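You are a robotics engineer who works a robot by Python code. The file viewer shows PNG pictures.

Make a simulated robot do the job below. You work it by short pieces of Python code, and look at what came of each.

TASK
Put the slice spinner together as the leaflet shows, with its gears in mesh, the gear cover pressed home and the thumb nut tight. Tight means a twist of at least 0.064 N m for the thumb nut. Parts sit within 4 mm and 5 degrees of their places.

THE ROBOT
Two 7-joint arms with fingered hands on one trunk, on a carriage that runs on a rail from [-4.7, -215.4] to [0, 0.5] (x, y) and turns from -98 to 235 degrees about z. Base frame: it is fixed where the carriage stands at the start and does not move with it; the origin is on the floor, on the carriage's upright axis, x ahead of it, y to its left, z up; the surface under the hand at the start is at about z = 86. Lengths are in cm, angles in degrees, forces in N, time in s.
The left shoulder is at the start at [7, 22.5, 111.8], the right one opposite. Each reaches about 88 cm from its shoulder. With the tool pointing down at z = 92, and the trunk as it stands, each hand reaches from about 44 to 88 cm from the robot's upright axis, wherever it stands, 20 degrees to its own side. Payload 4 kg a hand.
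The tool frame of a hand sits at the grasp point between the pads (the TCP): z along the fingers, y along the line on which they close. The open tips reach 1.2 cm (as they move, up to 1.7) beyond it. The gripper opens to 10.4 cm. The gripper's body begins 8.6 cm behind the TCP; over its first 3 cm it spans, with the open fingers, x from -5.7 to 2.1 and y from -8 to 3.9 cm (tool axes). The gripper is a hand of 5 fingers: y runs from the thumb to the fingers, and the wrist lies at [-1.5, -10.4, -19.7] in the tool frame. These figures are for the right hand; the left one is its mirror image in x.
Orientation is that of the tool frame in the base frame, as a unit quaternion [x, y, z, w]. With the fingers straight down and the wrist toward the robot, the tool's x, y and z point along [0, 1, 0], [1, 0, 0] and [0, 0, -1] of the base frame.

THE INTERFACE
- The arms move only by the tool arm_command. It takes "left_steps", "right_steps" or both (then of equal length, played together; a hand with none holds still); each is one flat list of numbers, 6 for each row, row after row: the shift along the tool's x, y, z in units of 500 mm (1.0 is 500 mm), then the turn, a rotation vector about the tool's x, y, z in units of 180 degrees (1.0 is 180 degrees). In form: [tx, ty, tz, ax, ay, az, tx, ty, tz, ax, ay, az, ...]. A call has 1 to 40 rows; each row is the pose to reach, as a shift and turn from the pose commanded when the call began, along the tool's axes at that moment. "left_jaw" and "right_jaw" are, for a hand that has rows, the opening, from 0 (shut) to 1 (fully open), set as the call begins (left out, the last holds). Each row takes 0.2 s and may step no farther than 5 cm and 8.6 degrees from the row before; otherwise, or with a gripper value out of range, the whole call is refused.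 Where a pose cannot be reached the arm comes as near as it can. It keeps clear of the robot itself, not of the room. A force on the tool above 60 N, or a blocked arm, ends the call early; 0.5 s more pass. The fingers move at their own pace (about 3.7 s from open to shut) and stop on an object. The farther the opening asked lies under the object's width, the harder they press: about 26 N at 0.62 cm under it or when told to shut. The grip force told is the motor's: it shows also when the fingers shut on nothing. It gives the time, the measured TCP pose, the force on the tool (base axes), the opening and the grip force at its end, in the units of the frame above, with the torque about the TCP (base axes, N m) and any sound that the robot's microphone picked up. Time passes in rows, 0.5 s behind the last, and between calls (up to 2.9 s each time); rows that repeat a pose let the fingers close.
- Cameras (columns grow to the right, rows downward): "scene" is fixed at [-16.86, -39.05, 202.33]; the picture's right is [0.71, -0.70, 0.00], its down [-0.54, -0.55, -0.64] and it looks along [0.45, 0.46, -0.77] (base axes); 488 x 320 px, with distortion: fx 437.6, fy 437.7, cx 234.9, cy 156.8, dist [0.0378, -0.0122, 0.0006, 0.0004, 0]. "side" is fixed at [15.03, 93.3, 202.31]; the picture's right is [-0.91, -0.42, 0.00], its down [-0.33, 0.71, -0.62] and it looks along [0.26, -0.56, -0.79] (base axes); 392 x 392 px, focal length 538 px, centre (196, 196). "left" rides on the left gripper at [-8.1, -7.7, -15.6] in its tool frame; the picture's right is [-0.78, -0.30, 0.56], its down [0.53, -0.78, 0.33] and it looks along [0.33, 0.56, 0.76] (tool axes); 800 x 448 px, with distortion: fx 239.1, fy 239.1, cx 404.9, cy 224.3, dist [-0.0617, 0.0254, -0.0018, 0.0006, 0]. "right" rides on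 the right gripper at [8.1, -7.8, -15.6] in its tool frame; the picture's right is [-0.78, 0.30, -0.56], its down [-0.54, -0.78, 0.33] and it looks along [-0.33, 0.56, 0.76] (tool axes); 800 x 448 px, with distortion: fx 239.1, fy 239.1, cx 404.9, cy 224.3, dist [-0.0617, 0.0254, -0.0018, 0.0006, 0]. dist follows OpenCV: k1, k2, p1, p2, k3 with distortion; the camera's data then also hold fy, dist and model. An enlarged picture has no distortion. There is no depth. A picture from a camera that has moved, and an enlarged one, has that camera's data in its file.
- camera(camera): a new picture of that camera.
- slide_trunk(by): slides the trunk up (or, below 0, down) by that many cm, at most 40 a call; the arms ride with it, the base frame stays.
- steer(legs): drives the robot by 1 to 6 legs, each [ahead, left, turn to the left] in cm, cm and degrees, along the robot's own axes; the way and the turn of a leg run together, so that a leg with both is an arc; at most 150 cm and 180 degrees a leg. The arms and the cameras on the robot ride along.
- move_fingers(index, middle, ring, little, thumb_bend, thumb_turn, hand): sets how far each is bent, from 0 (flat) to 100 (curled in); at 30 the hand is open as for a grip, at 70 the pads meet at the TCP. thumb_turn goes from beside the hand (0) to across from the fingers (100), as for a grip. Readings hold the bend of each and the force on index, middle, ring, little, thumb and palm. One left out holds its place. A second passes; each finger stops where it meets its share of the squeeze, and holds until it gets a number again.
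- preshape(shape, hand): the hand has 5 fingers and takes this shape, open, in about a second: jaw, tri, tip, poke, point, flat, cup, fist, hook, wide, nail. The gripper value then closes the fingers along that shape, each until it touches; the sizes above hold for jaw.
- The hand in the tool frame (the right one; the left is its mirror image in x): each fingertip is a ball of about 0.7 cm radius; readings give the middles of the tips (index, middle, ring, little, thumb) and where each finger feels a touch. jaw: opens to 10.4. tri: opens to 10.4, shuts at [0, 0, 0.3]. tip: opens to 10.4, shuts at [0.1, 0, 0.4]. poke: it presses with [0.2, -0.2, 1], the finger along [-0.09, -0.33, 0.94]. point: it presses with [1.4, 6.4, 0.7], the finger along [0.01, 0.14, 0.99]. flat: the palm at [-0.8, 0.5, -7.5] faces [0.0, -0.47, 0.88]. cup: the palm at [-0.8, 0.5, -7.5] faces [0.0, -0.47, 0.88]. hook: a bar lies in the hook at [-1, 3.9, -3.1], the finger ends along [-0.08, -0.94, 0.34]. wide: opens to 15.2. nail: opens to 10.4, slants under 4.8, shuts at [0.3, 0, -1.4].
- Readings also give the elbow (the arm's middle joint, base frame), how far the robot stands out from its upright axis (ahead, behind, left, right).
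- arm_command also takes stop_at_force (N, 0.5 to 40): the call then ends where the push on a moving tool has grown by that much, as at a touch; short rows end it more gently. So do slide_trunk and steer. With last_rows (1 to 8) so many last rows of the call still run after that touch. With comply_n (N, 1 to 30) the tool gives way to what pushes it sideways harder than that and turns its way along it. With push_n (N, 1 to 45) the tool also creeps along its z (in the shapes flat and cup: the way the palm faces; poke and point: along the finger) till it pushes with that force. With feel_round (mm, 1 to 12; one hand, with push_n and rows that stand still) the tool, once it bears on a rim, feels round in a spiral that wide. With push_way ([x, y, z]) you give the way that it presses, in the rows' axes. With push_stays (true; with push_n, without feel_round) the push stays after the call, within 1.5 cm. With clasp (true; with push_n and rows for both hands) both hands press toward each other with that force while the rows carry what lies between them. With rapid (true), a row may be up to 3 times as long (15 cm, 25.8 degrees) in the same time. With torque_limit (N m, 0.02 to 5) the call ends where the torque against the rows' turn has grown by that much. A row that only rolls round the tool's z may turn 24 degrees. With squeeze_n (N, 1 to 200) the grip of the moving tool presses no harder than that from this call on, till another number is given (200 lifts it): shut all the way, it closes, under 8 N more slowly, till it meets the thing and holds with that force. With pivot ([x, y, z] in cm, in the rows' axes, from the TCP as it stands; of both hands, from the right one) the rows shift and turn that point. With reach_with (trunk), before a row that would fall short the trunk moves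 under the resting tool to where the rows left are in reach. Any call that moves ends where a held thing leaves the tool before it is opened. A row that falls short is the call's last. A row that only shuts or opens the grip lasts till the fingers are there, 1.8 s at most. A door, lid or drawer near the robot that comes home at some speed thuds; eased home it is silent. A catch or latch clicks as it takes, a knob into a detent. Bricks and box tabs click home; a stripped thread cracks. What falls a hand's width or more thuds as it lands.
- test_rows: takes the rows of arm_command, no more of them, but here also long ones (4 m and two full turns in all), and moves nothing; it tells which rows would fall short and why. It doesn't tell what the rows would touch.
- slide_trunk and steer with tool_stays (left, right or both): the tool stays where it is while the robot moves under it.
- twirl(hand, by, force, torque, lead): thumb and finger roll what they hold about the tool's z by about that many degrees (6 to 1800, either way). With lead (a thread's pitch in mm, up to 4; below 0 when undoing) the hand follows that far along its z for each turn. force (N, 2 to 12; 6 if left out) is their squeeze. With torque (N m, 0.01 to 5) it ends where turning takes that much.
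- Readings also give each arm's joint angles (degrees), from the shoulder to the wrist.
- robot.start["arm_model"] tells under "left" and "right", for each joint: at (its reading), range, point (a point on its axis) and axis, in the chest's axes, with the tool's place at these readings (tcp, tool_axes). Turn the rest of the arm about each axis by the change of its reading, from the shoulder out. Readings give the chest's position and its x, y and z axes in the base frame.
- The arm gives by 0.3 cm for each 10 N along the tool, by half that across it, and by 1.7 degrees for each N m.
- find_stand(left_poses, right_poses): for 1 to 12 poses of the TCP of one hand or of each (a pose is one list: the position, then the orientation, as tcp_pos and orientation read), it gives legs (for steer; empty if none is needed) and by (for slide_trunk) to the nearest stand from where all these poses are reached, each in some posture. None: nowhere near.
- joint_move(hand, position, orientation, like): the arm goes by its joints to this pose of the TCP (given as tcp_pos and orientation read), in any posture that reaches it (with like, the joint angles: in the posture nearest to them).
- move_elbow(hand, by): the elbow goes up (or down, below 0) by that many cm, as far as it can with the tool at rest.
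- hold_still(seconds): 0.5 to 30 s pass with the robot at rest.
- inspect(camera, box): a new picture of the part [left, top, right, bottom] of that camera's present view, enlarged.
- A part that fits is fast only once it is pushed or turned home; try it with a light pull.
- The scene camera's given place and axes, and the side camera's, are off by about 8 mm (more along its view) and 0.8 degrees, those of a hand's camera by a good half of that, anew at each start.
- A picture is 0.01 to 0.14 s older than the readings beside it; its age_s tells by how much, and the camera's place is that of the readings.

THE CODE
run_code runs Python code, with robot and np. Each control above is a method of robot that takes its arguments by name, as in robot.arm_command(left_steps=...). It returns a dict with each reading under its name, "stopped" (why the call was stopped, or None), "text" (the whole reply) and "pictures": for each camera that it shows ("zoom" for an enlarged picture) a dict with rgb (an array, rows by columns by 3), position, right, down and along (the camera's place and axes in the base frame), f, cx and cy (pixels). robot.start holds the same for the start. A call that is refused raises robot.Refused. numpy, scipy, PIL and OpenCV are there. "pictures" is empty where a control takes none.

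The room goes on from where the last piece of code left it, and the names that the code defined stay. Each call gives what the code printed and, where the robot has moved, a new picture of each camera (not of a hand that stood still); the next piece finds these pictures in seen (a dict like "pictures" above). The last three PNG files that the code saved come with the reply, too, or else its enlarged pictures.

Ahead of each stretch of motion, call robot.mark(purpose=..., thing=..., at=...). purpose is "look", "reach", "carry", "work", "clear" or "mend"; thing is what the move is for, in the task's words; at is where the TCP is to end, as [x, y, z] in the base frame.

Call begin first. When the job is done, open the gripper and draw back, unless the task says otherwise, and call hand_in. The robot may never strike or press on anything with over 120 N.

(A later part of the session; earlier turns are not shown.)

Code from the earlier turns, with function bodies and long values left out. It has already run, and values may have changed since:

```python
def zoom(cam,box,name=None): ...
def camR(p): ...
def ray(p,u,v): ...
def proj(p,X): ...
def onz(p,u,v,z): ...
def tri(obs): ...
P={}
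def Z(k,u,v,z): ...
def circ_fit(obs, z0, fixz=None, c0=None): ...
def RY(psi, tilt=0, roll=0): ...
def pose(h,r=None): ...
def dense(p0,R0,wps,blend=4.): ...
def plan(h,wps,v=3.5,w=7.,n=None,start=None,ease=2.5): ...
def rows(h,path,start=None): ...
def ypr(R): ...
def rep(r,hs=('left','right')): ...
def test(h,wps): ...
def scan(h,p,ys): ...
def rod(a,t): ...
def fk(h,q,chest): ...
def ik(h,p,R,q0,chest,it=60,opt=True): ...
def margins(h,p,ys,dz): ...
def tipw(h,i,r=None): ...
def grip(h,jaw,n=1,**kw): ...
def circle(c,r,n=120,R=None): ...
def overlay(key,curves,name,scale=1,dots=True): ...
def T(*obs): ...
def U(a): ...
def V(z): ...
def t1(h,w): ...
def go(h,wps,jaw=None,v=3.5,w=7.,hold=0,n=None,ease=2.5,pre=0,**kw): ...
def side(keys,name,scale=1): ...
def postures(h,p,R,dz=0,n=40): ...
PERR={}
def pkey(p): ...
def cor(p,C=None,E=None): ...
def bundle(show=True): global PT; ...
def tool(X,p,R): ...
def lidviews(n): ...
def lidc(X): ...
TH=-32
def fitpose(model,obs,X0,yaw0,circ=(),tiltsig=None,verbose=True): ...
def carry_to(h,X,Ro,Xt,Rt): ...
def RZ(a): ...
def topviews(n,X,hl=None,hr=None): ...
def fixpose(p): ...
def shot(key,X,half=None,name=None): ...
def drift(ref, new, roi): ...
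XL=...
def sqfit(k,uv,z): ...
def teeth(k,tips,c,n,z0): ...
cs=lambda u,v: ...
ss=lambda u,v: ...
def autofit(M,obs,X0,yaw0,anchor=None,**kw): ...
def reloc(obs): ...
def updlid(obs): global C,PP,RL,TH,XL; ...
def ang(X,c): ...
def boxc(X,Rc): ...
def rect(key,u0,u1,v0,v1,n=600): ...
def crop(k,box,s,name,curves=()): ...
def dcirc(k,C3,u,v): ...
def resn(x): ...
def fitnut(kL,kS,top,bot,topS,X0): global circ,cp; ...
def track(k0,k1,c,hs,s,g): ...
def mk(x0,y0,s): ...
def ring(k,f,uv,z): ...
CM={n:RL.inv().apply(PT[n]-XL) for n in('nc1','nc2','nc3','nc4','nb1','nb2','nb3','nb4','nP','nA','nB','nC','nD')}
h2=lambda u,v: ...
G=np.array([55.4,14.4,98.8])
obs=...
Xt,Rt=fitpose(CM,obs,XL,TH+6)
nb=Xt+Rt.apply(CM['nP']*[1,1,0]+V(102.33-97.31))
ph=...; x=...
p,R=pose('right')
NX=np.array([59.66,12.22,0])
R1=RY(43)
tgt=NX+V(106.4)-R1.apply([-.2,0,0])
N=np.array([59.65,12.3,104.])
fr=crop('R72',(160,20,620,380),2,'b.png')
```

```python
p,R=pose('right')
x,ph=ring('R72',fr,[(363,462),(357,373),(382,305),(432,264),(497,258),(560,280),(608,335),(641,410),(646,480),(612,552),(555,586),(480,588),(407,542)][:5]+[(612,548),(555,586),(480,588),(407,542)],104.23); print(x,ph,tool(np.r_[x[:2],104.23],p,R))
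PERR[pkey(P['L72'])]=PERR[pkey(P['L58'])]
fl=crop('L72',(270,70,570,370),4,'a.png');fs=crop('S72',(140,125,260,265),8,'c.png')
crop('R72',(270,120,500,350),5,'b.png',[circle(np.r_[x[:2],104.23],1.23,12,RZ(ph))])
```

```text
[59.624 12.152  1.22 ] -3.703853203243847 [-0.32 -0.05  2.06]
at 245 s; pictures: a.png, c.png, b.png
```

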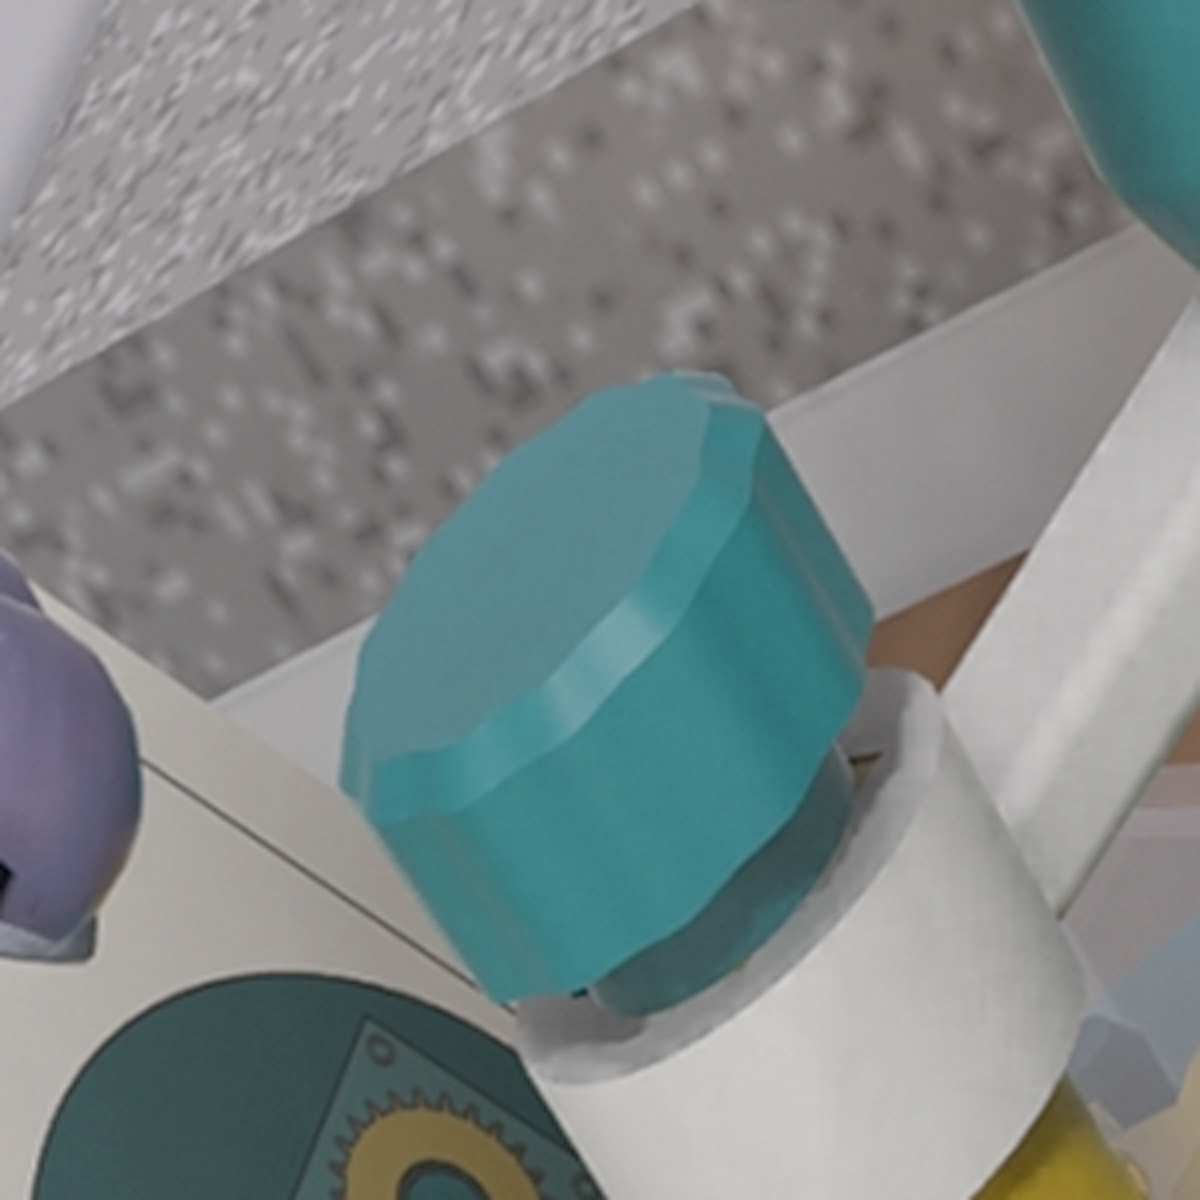

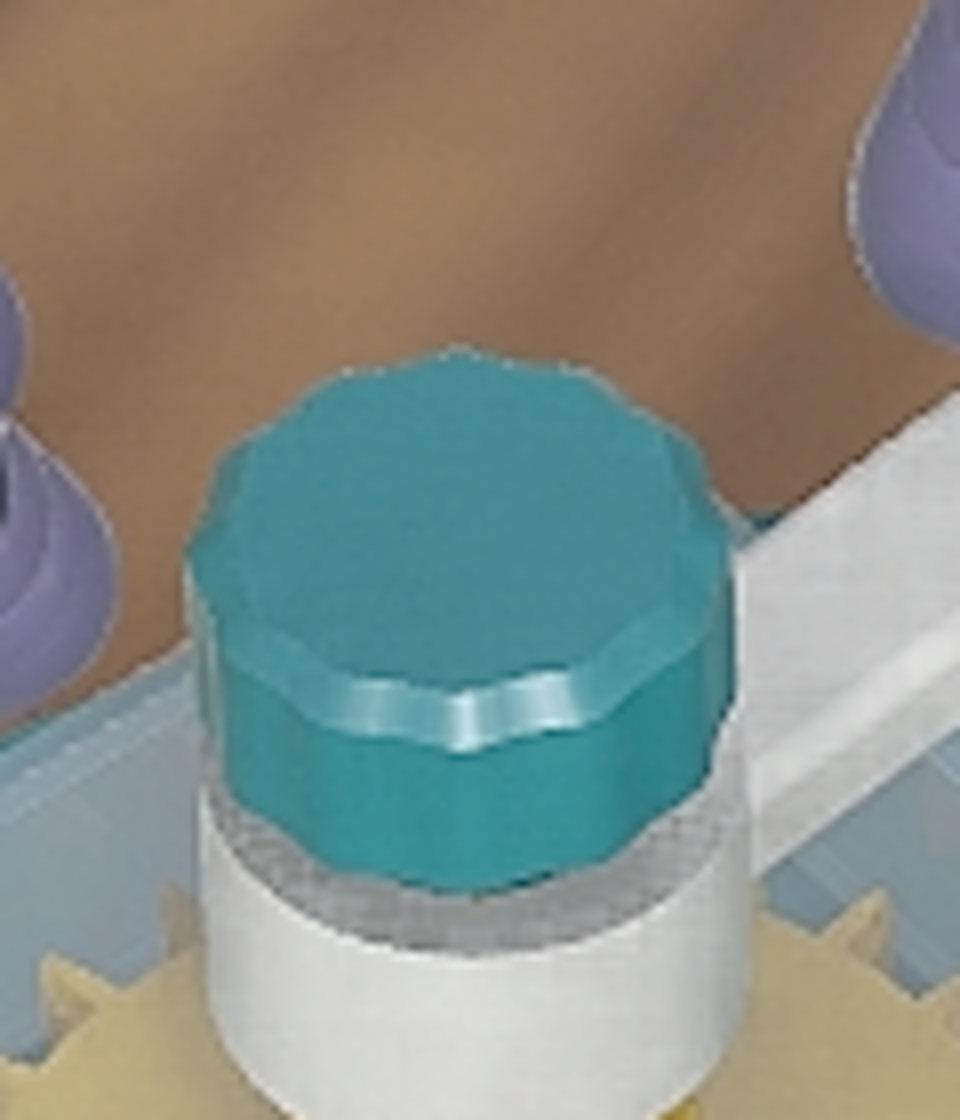

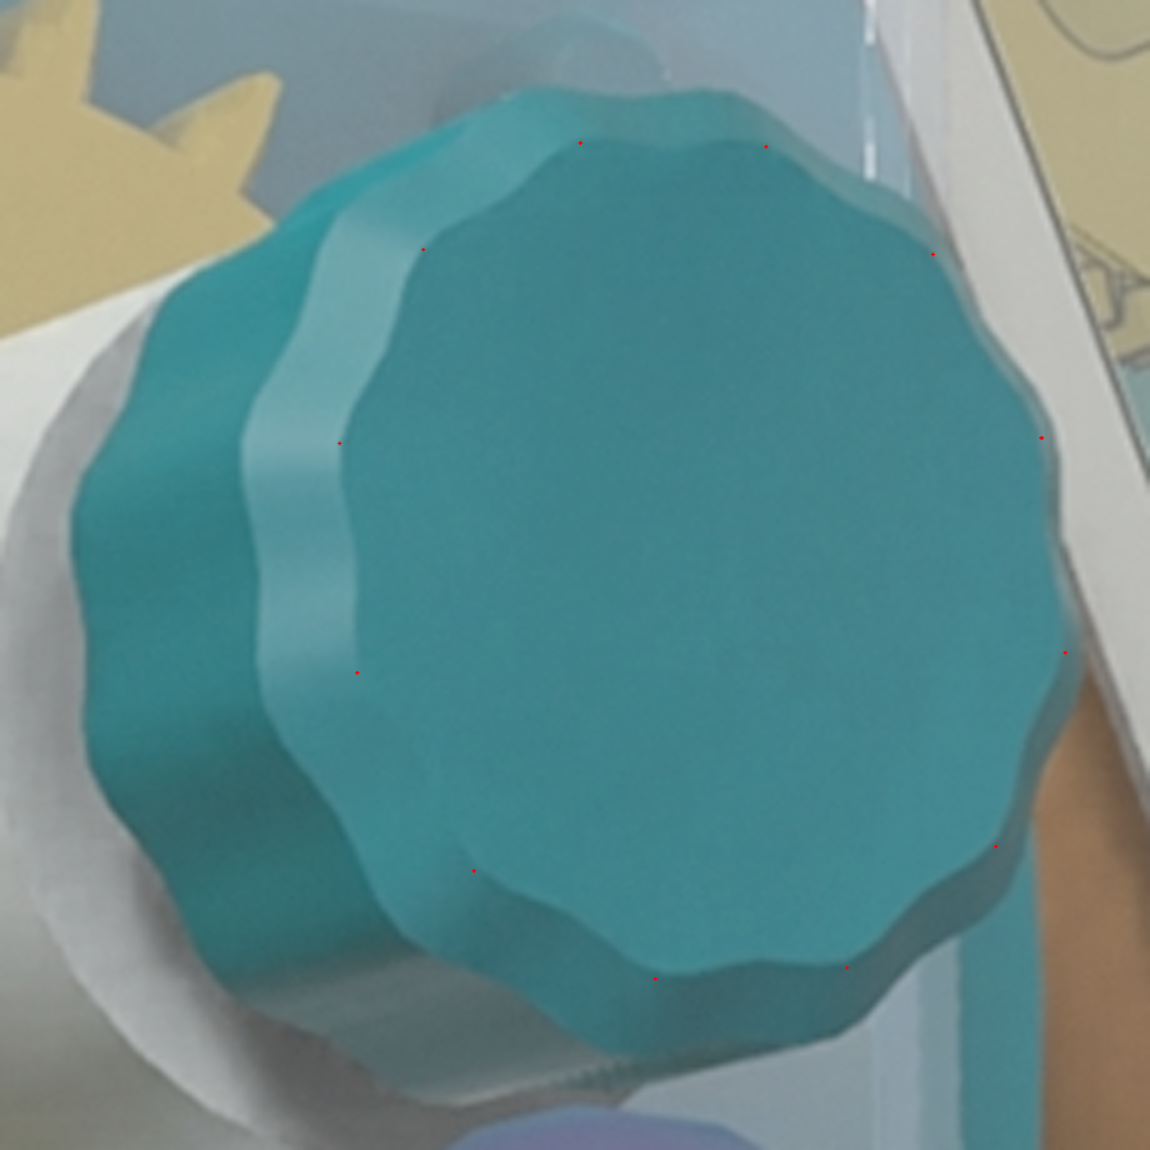

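```python
robot.mark(purpose='reach',thing='thumb nut',at=[59.53,12.11,103.87])
r=go('right',[(np.array([59.53,12.11,105.5]),R1,.3),(np.array([59.53,12.11,103.87]),R1)],v=.6,jaw=.36,stop_at_force=3)
topviews(73,N)
fr=crop('R73',(160,20,620,380),2,'b.png')
p,R=pose('right')
crop('R73',(160,20,620,380),2,'b.png',[circle((p+R.apply([-.05,.1,0]))*[1,1,0]+V(104.23),1.23,48)])
```

```text
t 246.9 stopped: None chest [0.0, -0.07, 111.78]
   right joints allow a turn about the tool's z of [80.0, -10.0]
  right [59.6, 12.15, 104.03] [43.07  0.33 -0.39] F [0.0, -0.5, -0.7] M [0.0, -0.02, -0.04] gap 3.55 grip 0.2 tri
    ff [0.0, 0.0, 0.0, 0.0, 0.1, 0.0] tips [[0.68, 2.63, 0.47], [-0.87, 2.54, 0.41], [-2.5, -0.68, -5.46], [-3.57, -0.82, -6.23], [-0.02, -2.61, 0.32]] q [107.0, 7.5, -93.5, 76.1, -90.9, 60.3, -150.4] elbow [39.37, -24.92, 121.77]
at 247 s; pictures: scene, right, side, a.png, c.png, b.png
```

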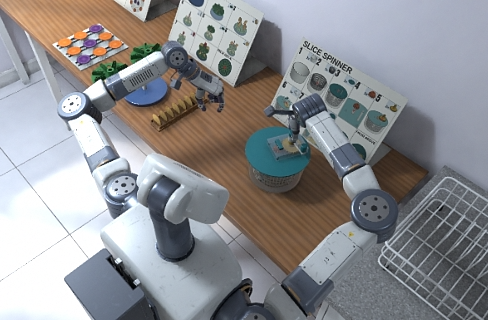

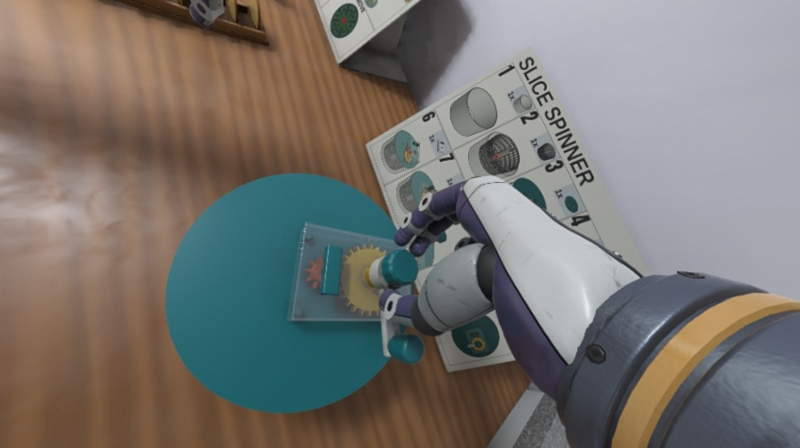

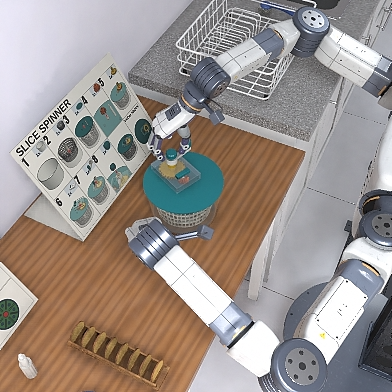

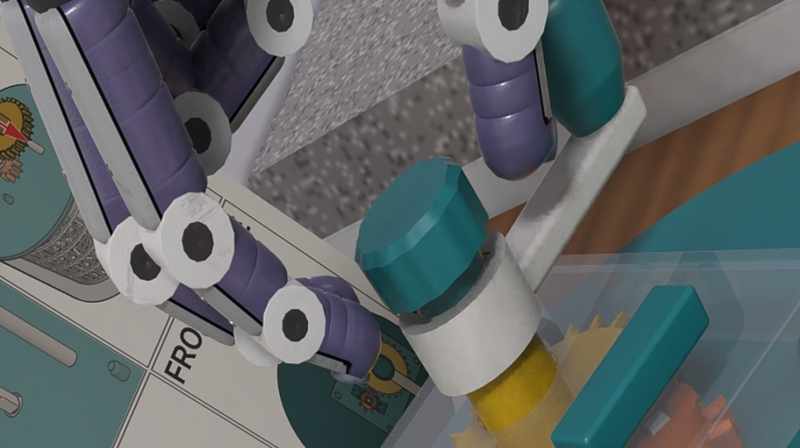

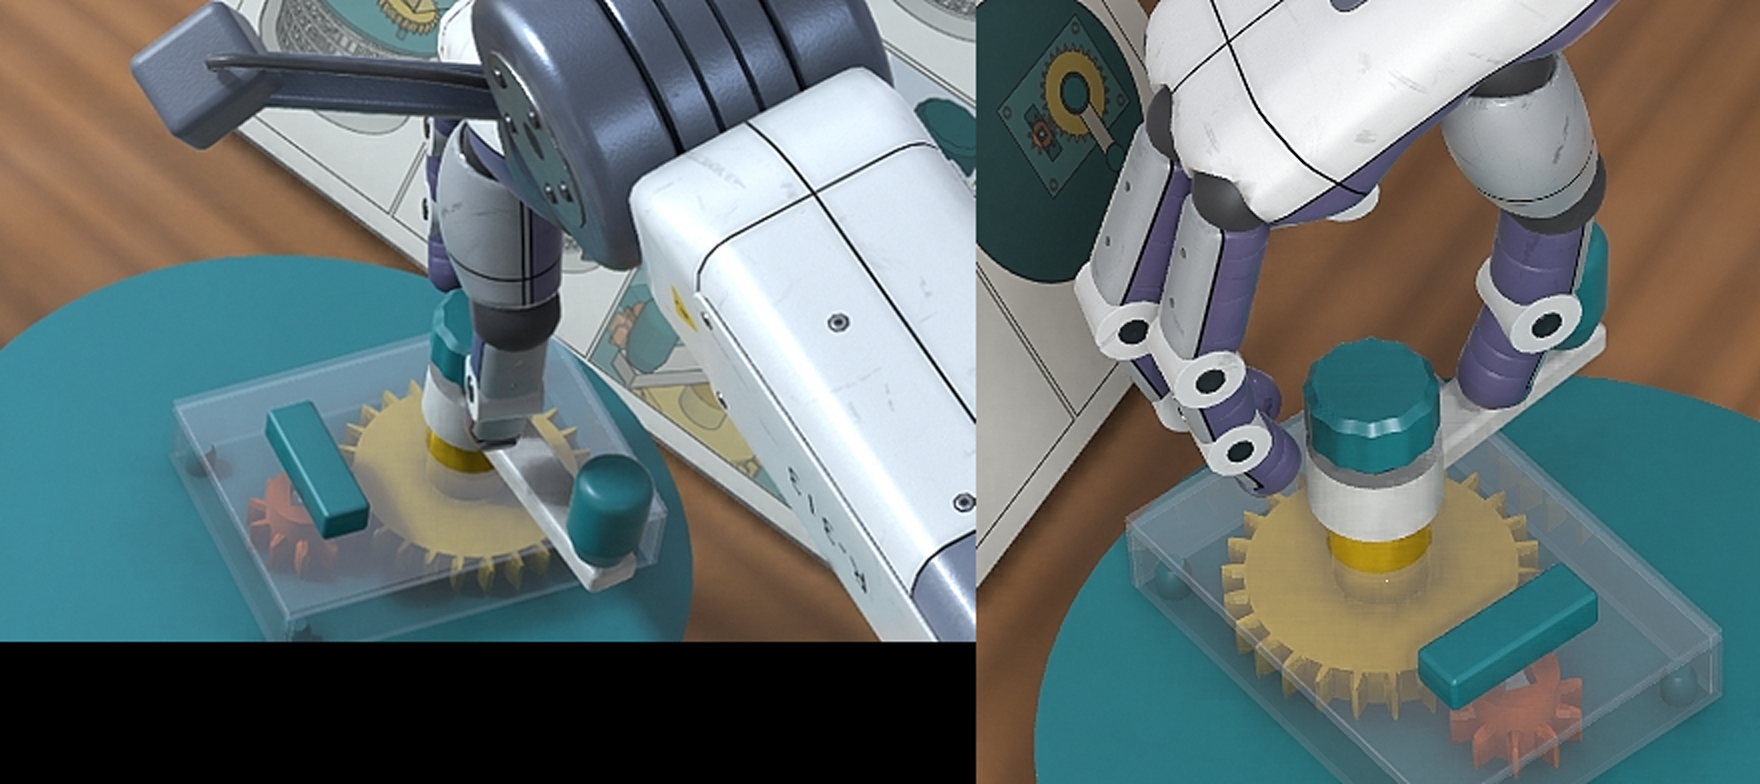

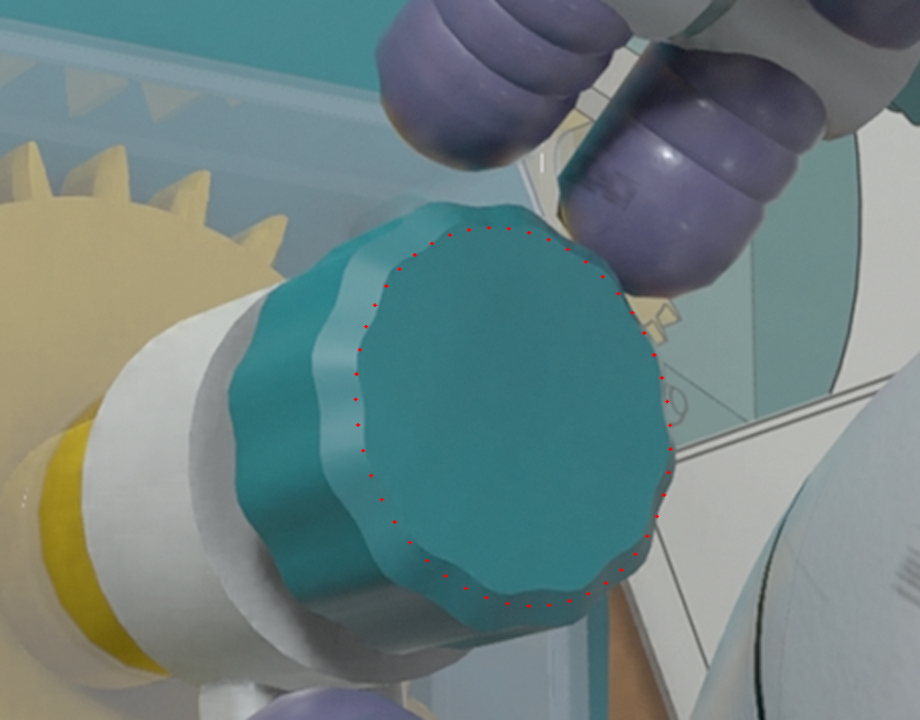

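```python
p,R=pose('right')
r=go('right',[(p+V(-.1),R)],n=1,hold=5,jaw=0,squeeze_n=14)
shot('S74w',XL+V(1),50); side(['S64w','S74w'],'c.png',2)
shot('R74',N);shot('L74',N,None,'a.png')
fr=crop('R74',(160,20,620,380),2,'b.png')
```

```text
t 249.3 stopped: None chest [0.0, -0.08, 111.78]
   left_mean force [0.03, 0.09, -0.09]
   right_mean force [-0.36, 0.07, -0.05]
   right_touch [[0.57, 1.34, 0.44], [-0.69, 1.21, 0.39], None, None, [0.02, -1.09, 0.33]]
   right joints allow a turn about the tool's z of [80.0, -10.0]
  right [59.55, 12.09, 103.75] [43.07  0.33 -0.39] F [-0.7, 0.3, 1.0] M [-0.01, 0.0, 0.02] gap 1.88 grip 14.2 tri
    ff [6.7, 6.3, 0.1, 0.0, 12.9, 0.0] tips [[0.94, 1.8, 0.37], [-0.93, 1.6, 0.44], [-2.49, -0.48, -6.47], [-3.7, -0.58, -7.08], [-0.06, -1.74, 0.35]] q [106.9, 7.6, -93.6, 76.2, -91.0, 60.1, -150.4] elbow [39.43, -24.93, 121.44]
at 249 s; pictures: scene, right, side, c.png, a.png, b.png
```

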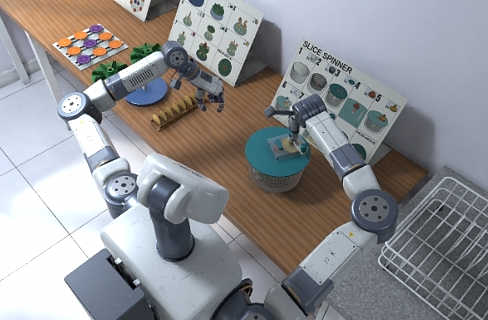

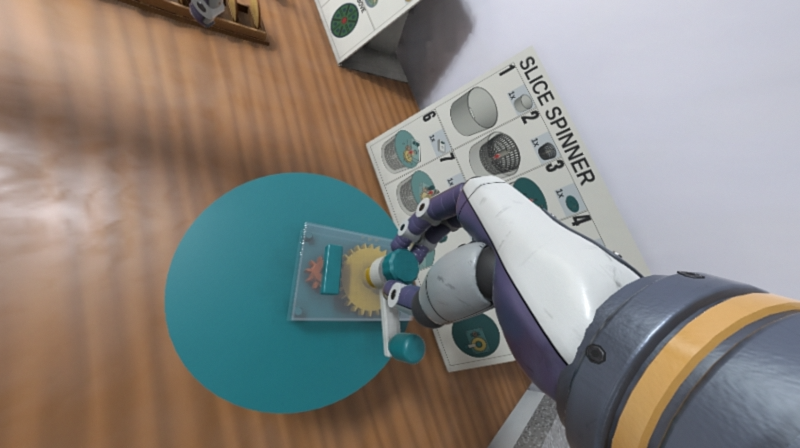

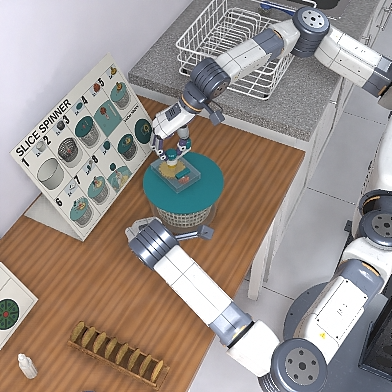

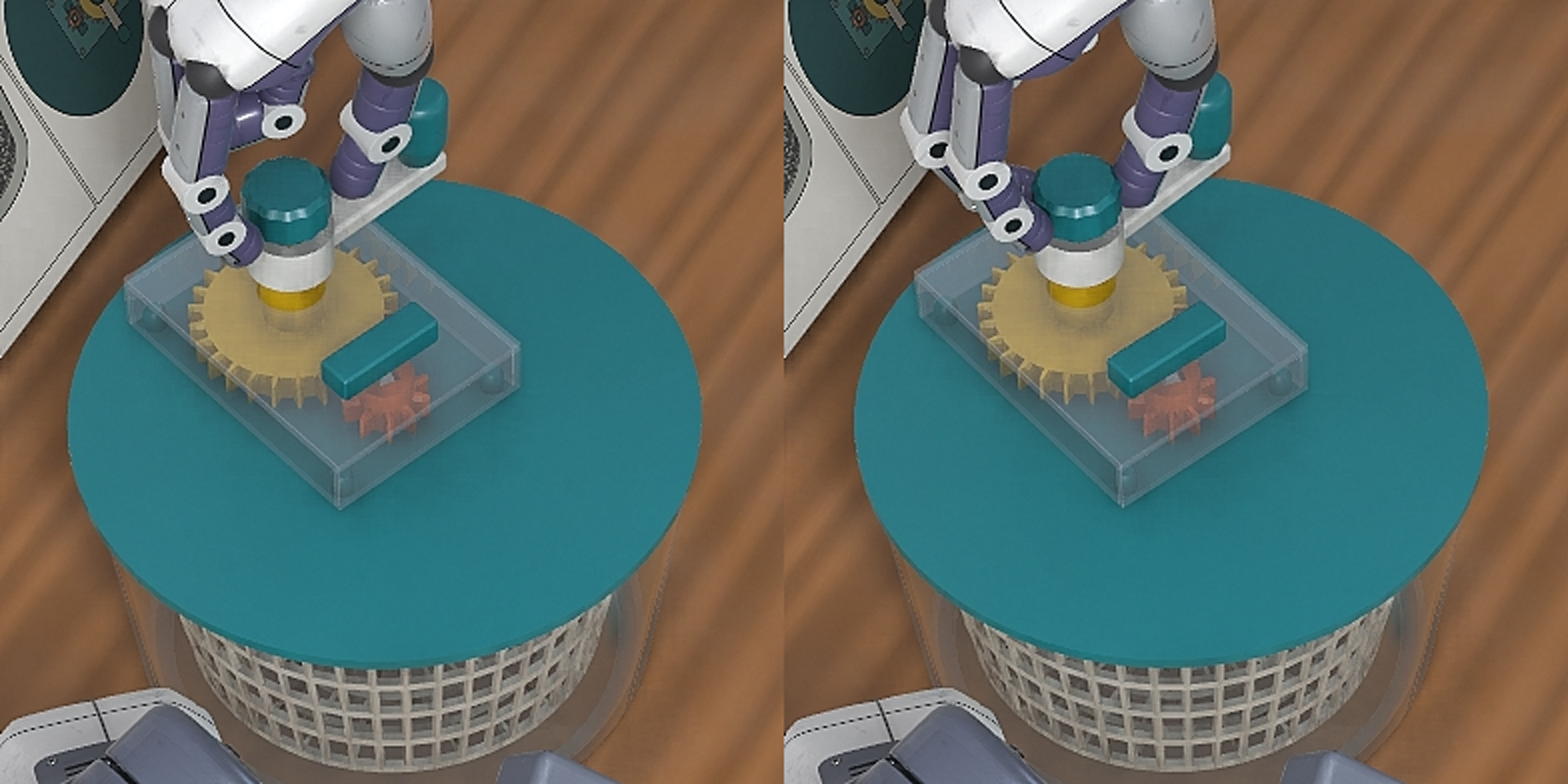

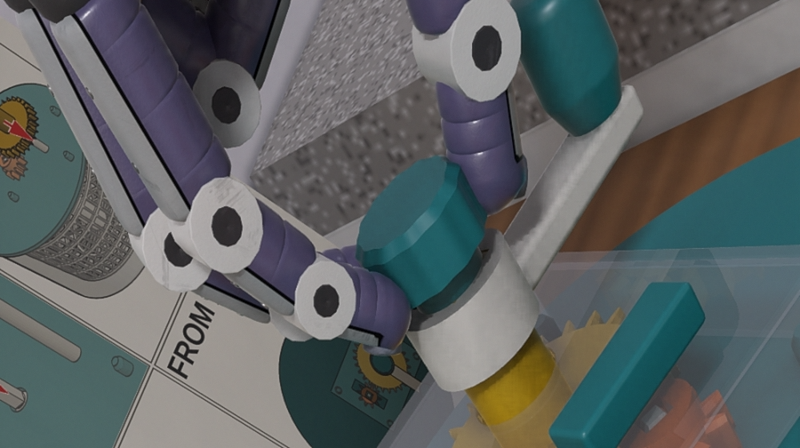

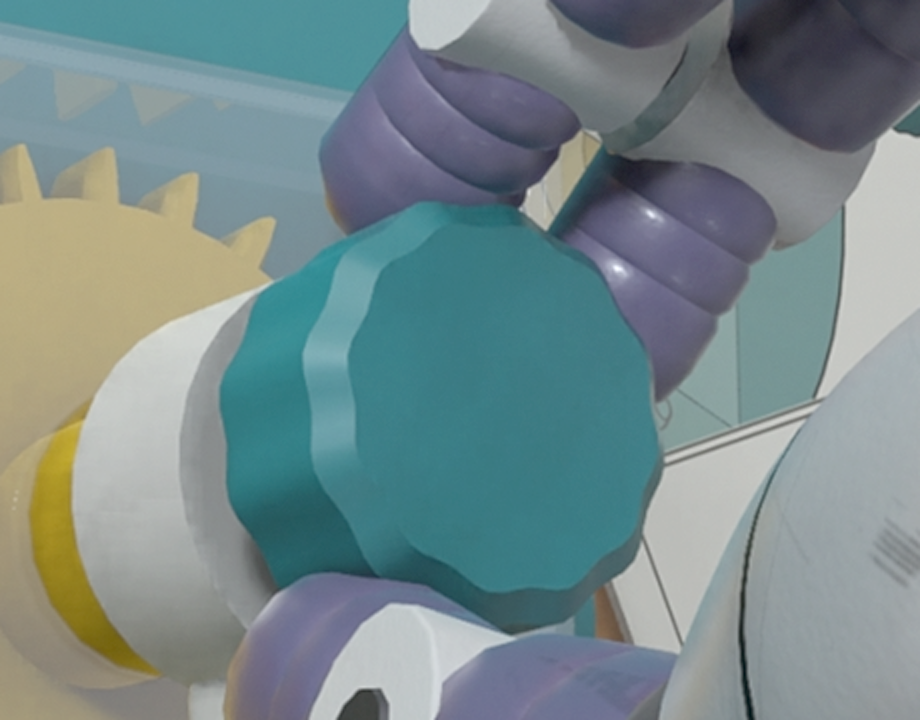

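```python
p,R=pose('right')
robot.mark(purpose='work',thing='thumb nut',at=[float(x) for x in p.round(2)])
r=go('right',[(p+V(-.05),RZ(-20)*R)],w=1.5,ease=1.,torque_limit=0.11)
shot('S75w',XL+V(1),50); side(['S74w','S75w'],'c.png',2)
shot('R75',N);shot('L75',N,None,'a.png')
fr=crop('R75',(160,20,620,380),2,'b.png')
```

```text
t 252.9 stopped: stopped in row 9 (right hand): the torque grew by the amount asked; the commanded pose is now the measured one chest [-0.01, -0.1, 111.78]
   right_touch [[0.66, 1.31, 0.39], [-0.64, 1.15, 0.48], None, None, [0.02, -1.25, 0.33]]
   right joints allow a turn about the tool's z of [70.0, -20.0]
   stopped in row 9 (right hand) the torque grew by the amount asked; the commanded pose is now the measured one
  right [59.43, 12.13, 103.78] [31.59  0.04 -0.16] F [-1.0, 0.1, -0.9] M [0.0, 0.01, 0.09] gap 1.87 grip 13.4 tri
    ff [6.9, 5.5, 0.0, 0.0, 13.3, 0.0] tips [[0.91, 1.72, 0.35], [-0.93, 1.6, 0.44], [-2.47, -0.38, -6.58], [-3.7, -0.54, -6.99], [-0.03, -1.82, 0.31]] q [109.5, 6.4, -96.4, 78.5, -95.9, 62.4, -134.2] elbow [38.99, -24.43, 123.02]
at 253 s; pictures: scene, right, side, c.png, a.png, b.png
```

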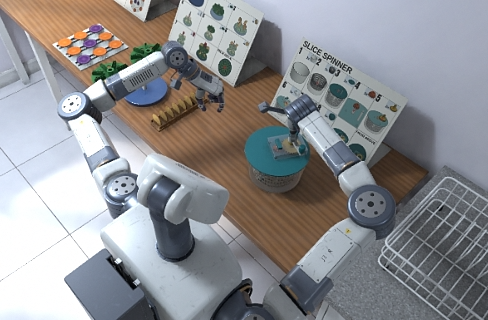

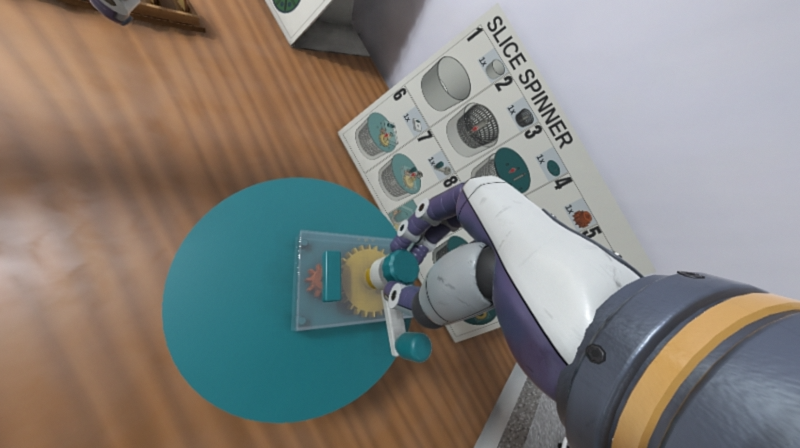

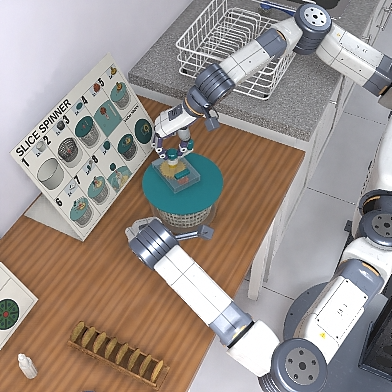

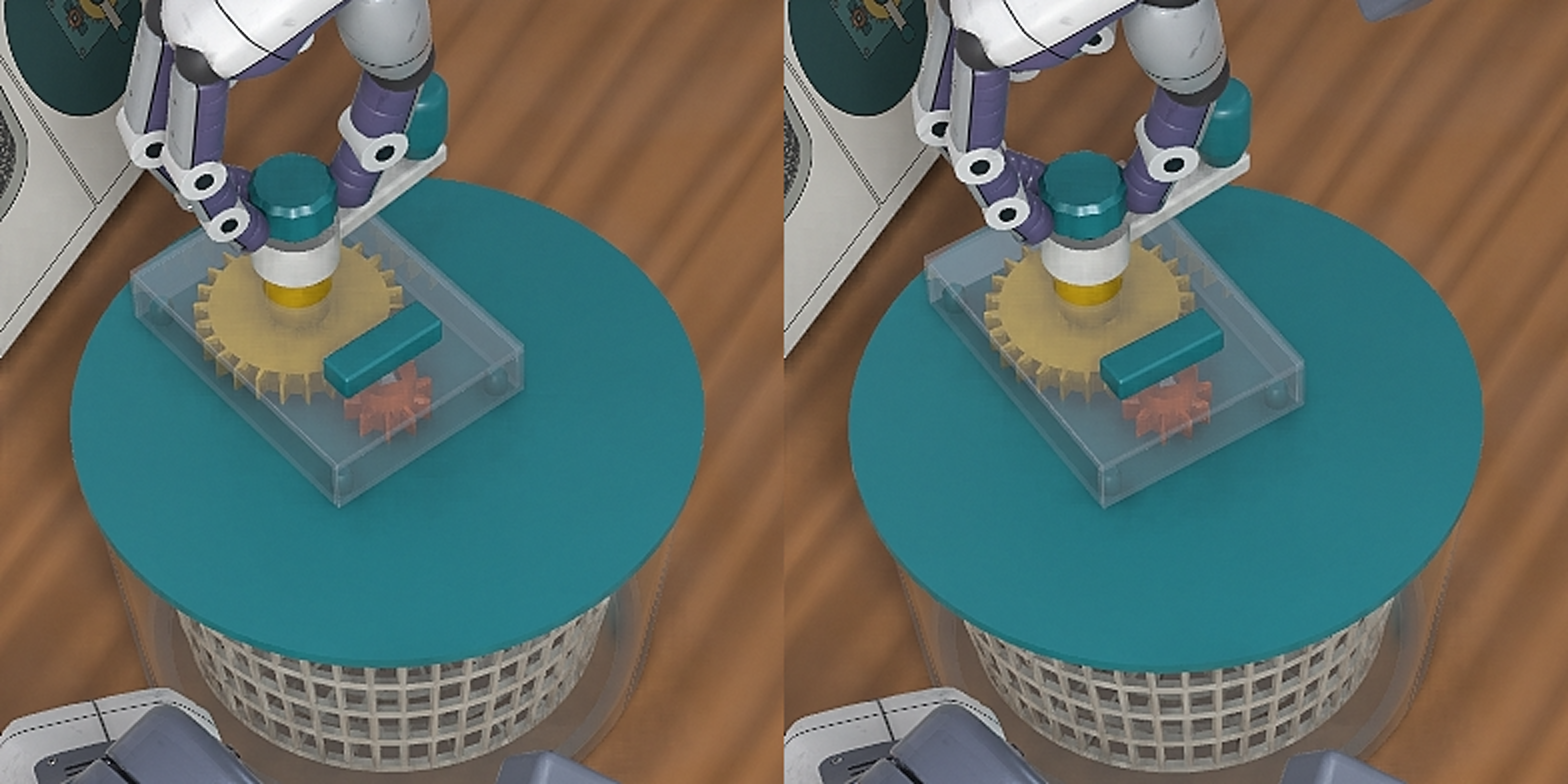

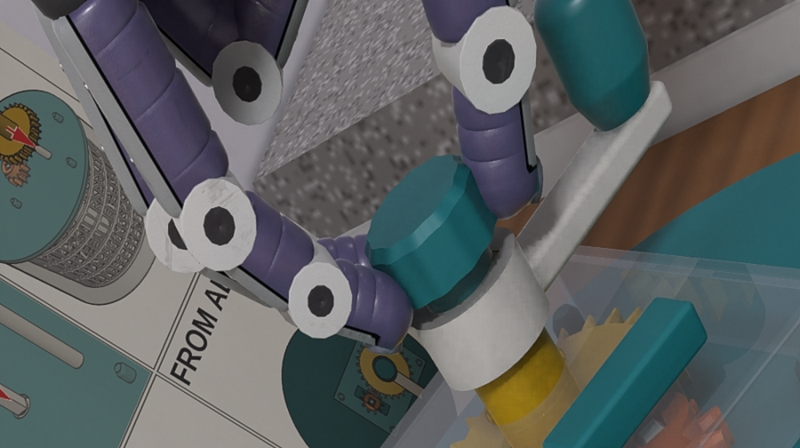

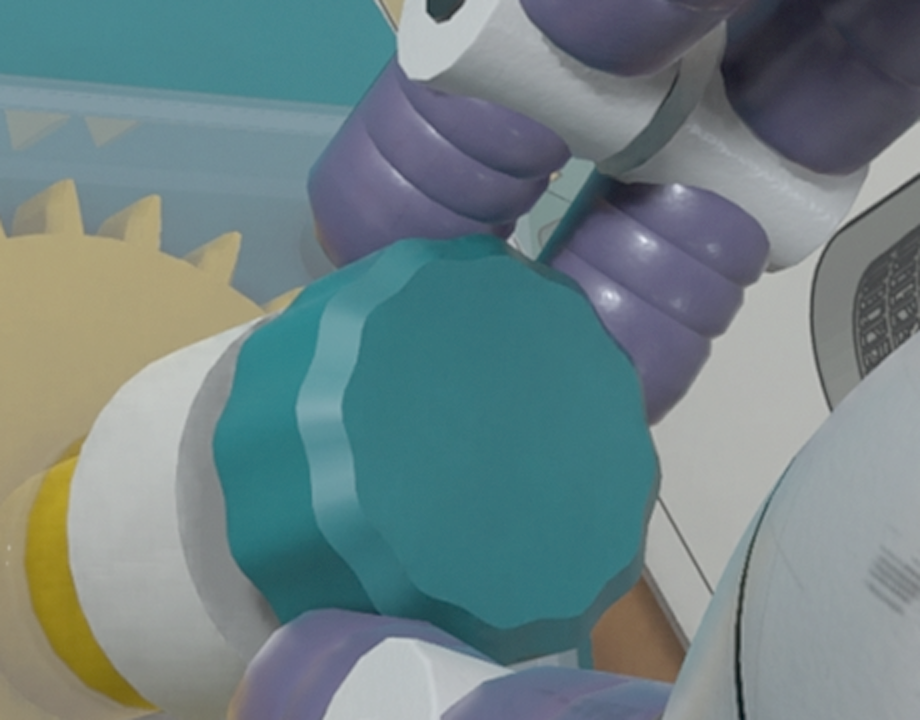

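```python
f2=mk(160,20,2)
x4,ph4=ring('R74',f2,[(354,455),(349,352),(380,270),(440,226),(520,226),(637,535),(582,586),(495,590),(412,545)],104.23)
x5,ph5=ring('R75',f2,[(357,510),(342,408),(365,320),(420,266),(498,256),(640,556),(588,612),(505,627),(420,592)],104.23)
print(x4,ph4,x5,ph5)
for k,o,pts in (('S64w',0,[(124,281),(339,469),(520,343)]),('S74w',0,[(130,272),(336,466),(523,345)]),('S75w',784,[(924,258),(1102,465),(1303,361)])):
    q=[Z(k,*h2(u-o,v),99.41) for u,v in pts]; a=ang(q[0],q[1]); b=ang(q[2],q[1])+90; print(k,np.round([a,b],1))
```

```text
[59.676 12.213  1.226] -1.6420040242395906 [59.519 12.06   1.237] -7.538924114319119
Traceback (most recent call last):
  File "code131", line 7, in <module>
    q=[Z(k,*h2(u-o,v),99.41) for u,v in pts]; a=ang(q[0],q[1]); b=ang(q[2],q[1])+90; print(k,np.round([a,b],1))
                                                                  ~~~~~~~~~~~~~~^~~
TypeError: can only concatenate tuple (not "int") to tuple
at 253 s; pictures: none, as the robot has not moved
```

```python
hd=lambda d:np.degrees(np.arctan2(d[1],d[0]))
for k,o,pts in (('S64w',0,[(124,281),(339,469),(520,343)]),('S74w',0,[(130,272),(336,466),(523,345)]),('S75w',784,[(924,258),(1102,465),(1303,361)])):
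    q=[Z(k,*h2(u-o,v),99.41) for u,v in pts]; print(k,np.round([hd(q[0]-q[1]),hd(q[2]-q[1])+90],1))
```

```text
S64w [-22.9 -22.5]
S74w [-25.  -24.6]
S75w [-30.5 -30.8]
at 253 s; pictures: none, as the robot has not moved
```

```python
p,R=pose('right'); end=np.array([52.,-6.,110.])
robot.mark(purpose='clear',thing='thumb nut',at=[float(x) for x in end])
wps=[(p+V(5.5),R,2.0),(end,RY(30))]
t1('right',wps)
r=grip('right',0.37)
if r['right_finger_gap']>3.2 and max(r['right_finger forces'])<.6:
    r=go('right',wps,v=2.5)
shot('S76w',XL+V(0),50);shot('C76w',XL+V(0),50);side(['C76w','S76w'],'c.png',2)
shot('L76',np.array([57.5,13,100.5]),85); side(['L76'],'a.png',2)
shot('R76',np.array([57.5,13,100.5]),110); side(['R76'],'b.png',2)
```

```text
t 254.5 stopped: None chest [0.0, -0.08, 111.78]
   left_mean force [-0.12, 0.0, 0.03]
   right_mean force [-0.32, -0.44, -0.19]
   right joints allow a turn about the tool's z of [70.0, -20.0]
  right [59.46, 12.16, 103.78] [31.43 -0.01 -0.26] F [-0.7, 0.4, -0.2] M [-0.01, 0.02, -0.03] gap 3.84 grip 0.1 tri
    ff [0.0, 0.0, 0.0, 0.1, 0.0, 0.1] tips [[0.85, 2.63, 0.39], [-0.99, 2.77, 0.37], [-2.49, -0.68, -5.64], [-3.73, -0.83, -6.27], [0.03, -2.8, 0.32]] q [109.6, 6.4, -96.4, 78.5, -96.0, 62.5, -134.0] elbow [38.99, -24.43, 123.02]
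t 257.4 stopped: None chest [0.0, -0.08, 111.76]
   right joints allow a turn about the tool's z of [160.0, -20.0]
  right [52.02, -6.14, 109.96] [30.15  0.14 -0.21] F [-0.1, -0.1, 0.1] M [0.0, -0.04, 0.01] gap 3.82 grip 0.0 tri
    ff [0.0, 0.0, 0.0, 0.0, 0.0, 0.1] tips [[0.85, 2.63, 0.39], [-0.99, 2.77, 0.37], [-2.5, -0.72, -5.52], [-3.59, -0.95, -6.26], [0.03, -2.8, 0.32]] q [117.6, 38.2, -91.9, 108.0, -89.4, 69.9, -136.2] elbow [31.55, -41.87, 124.57]
at 257 s; pictures: scene, right, side, c.png, a.png, b.png
```

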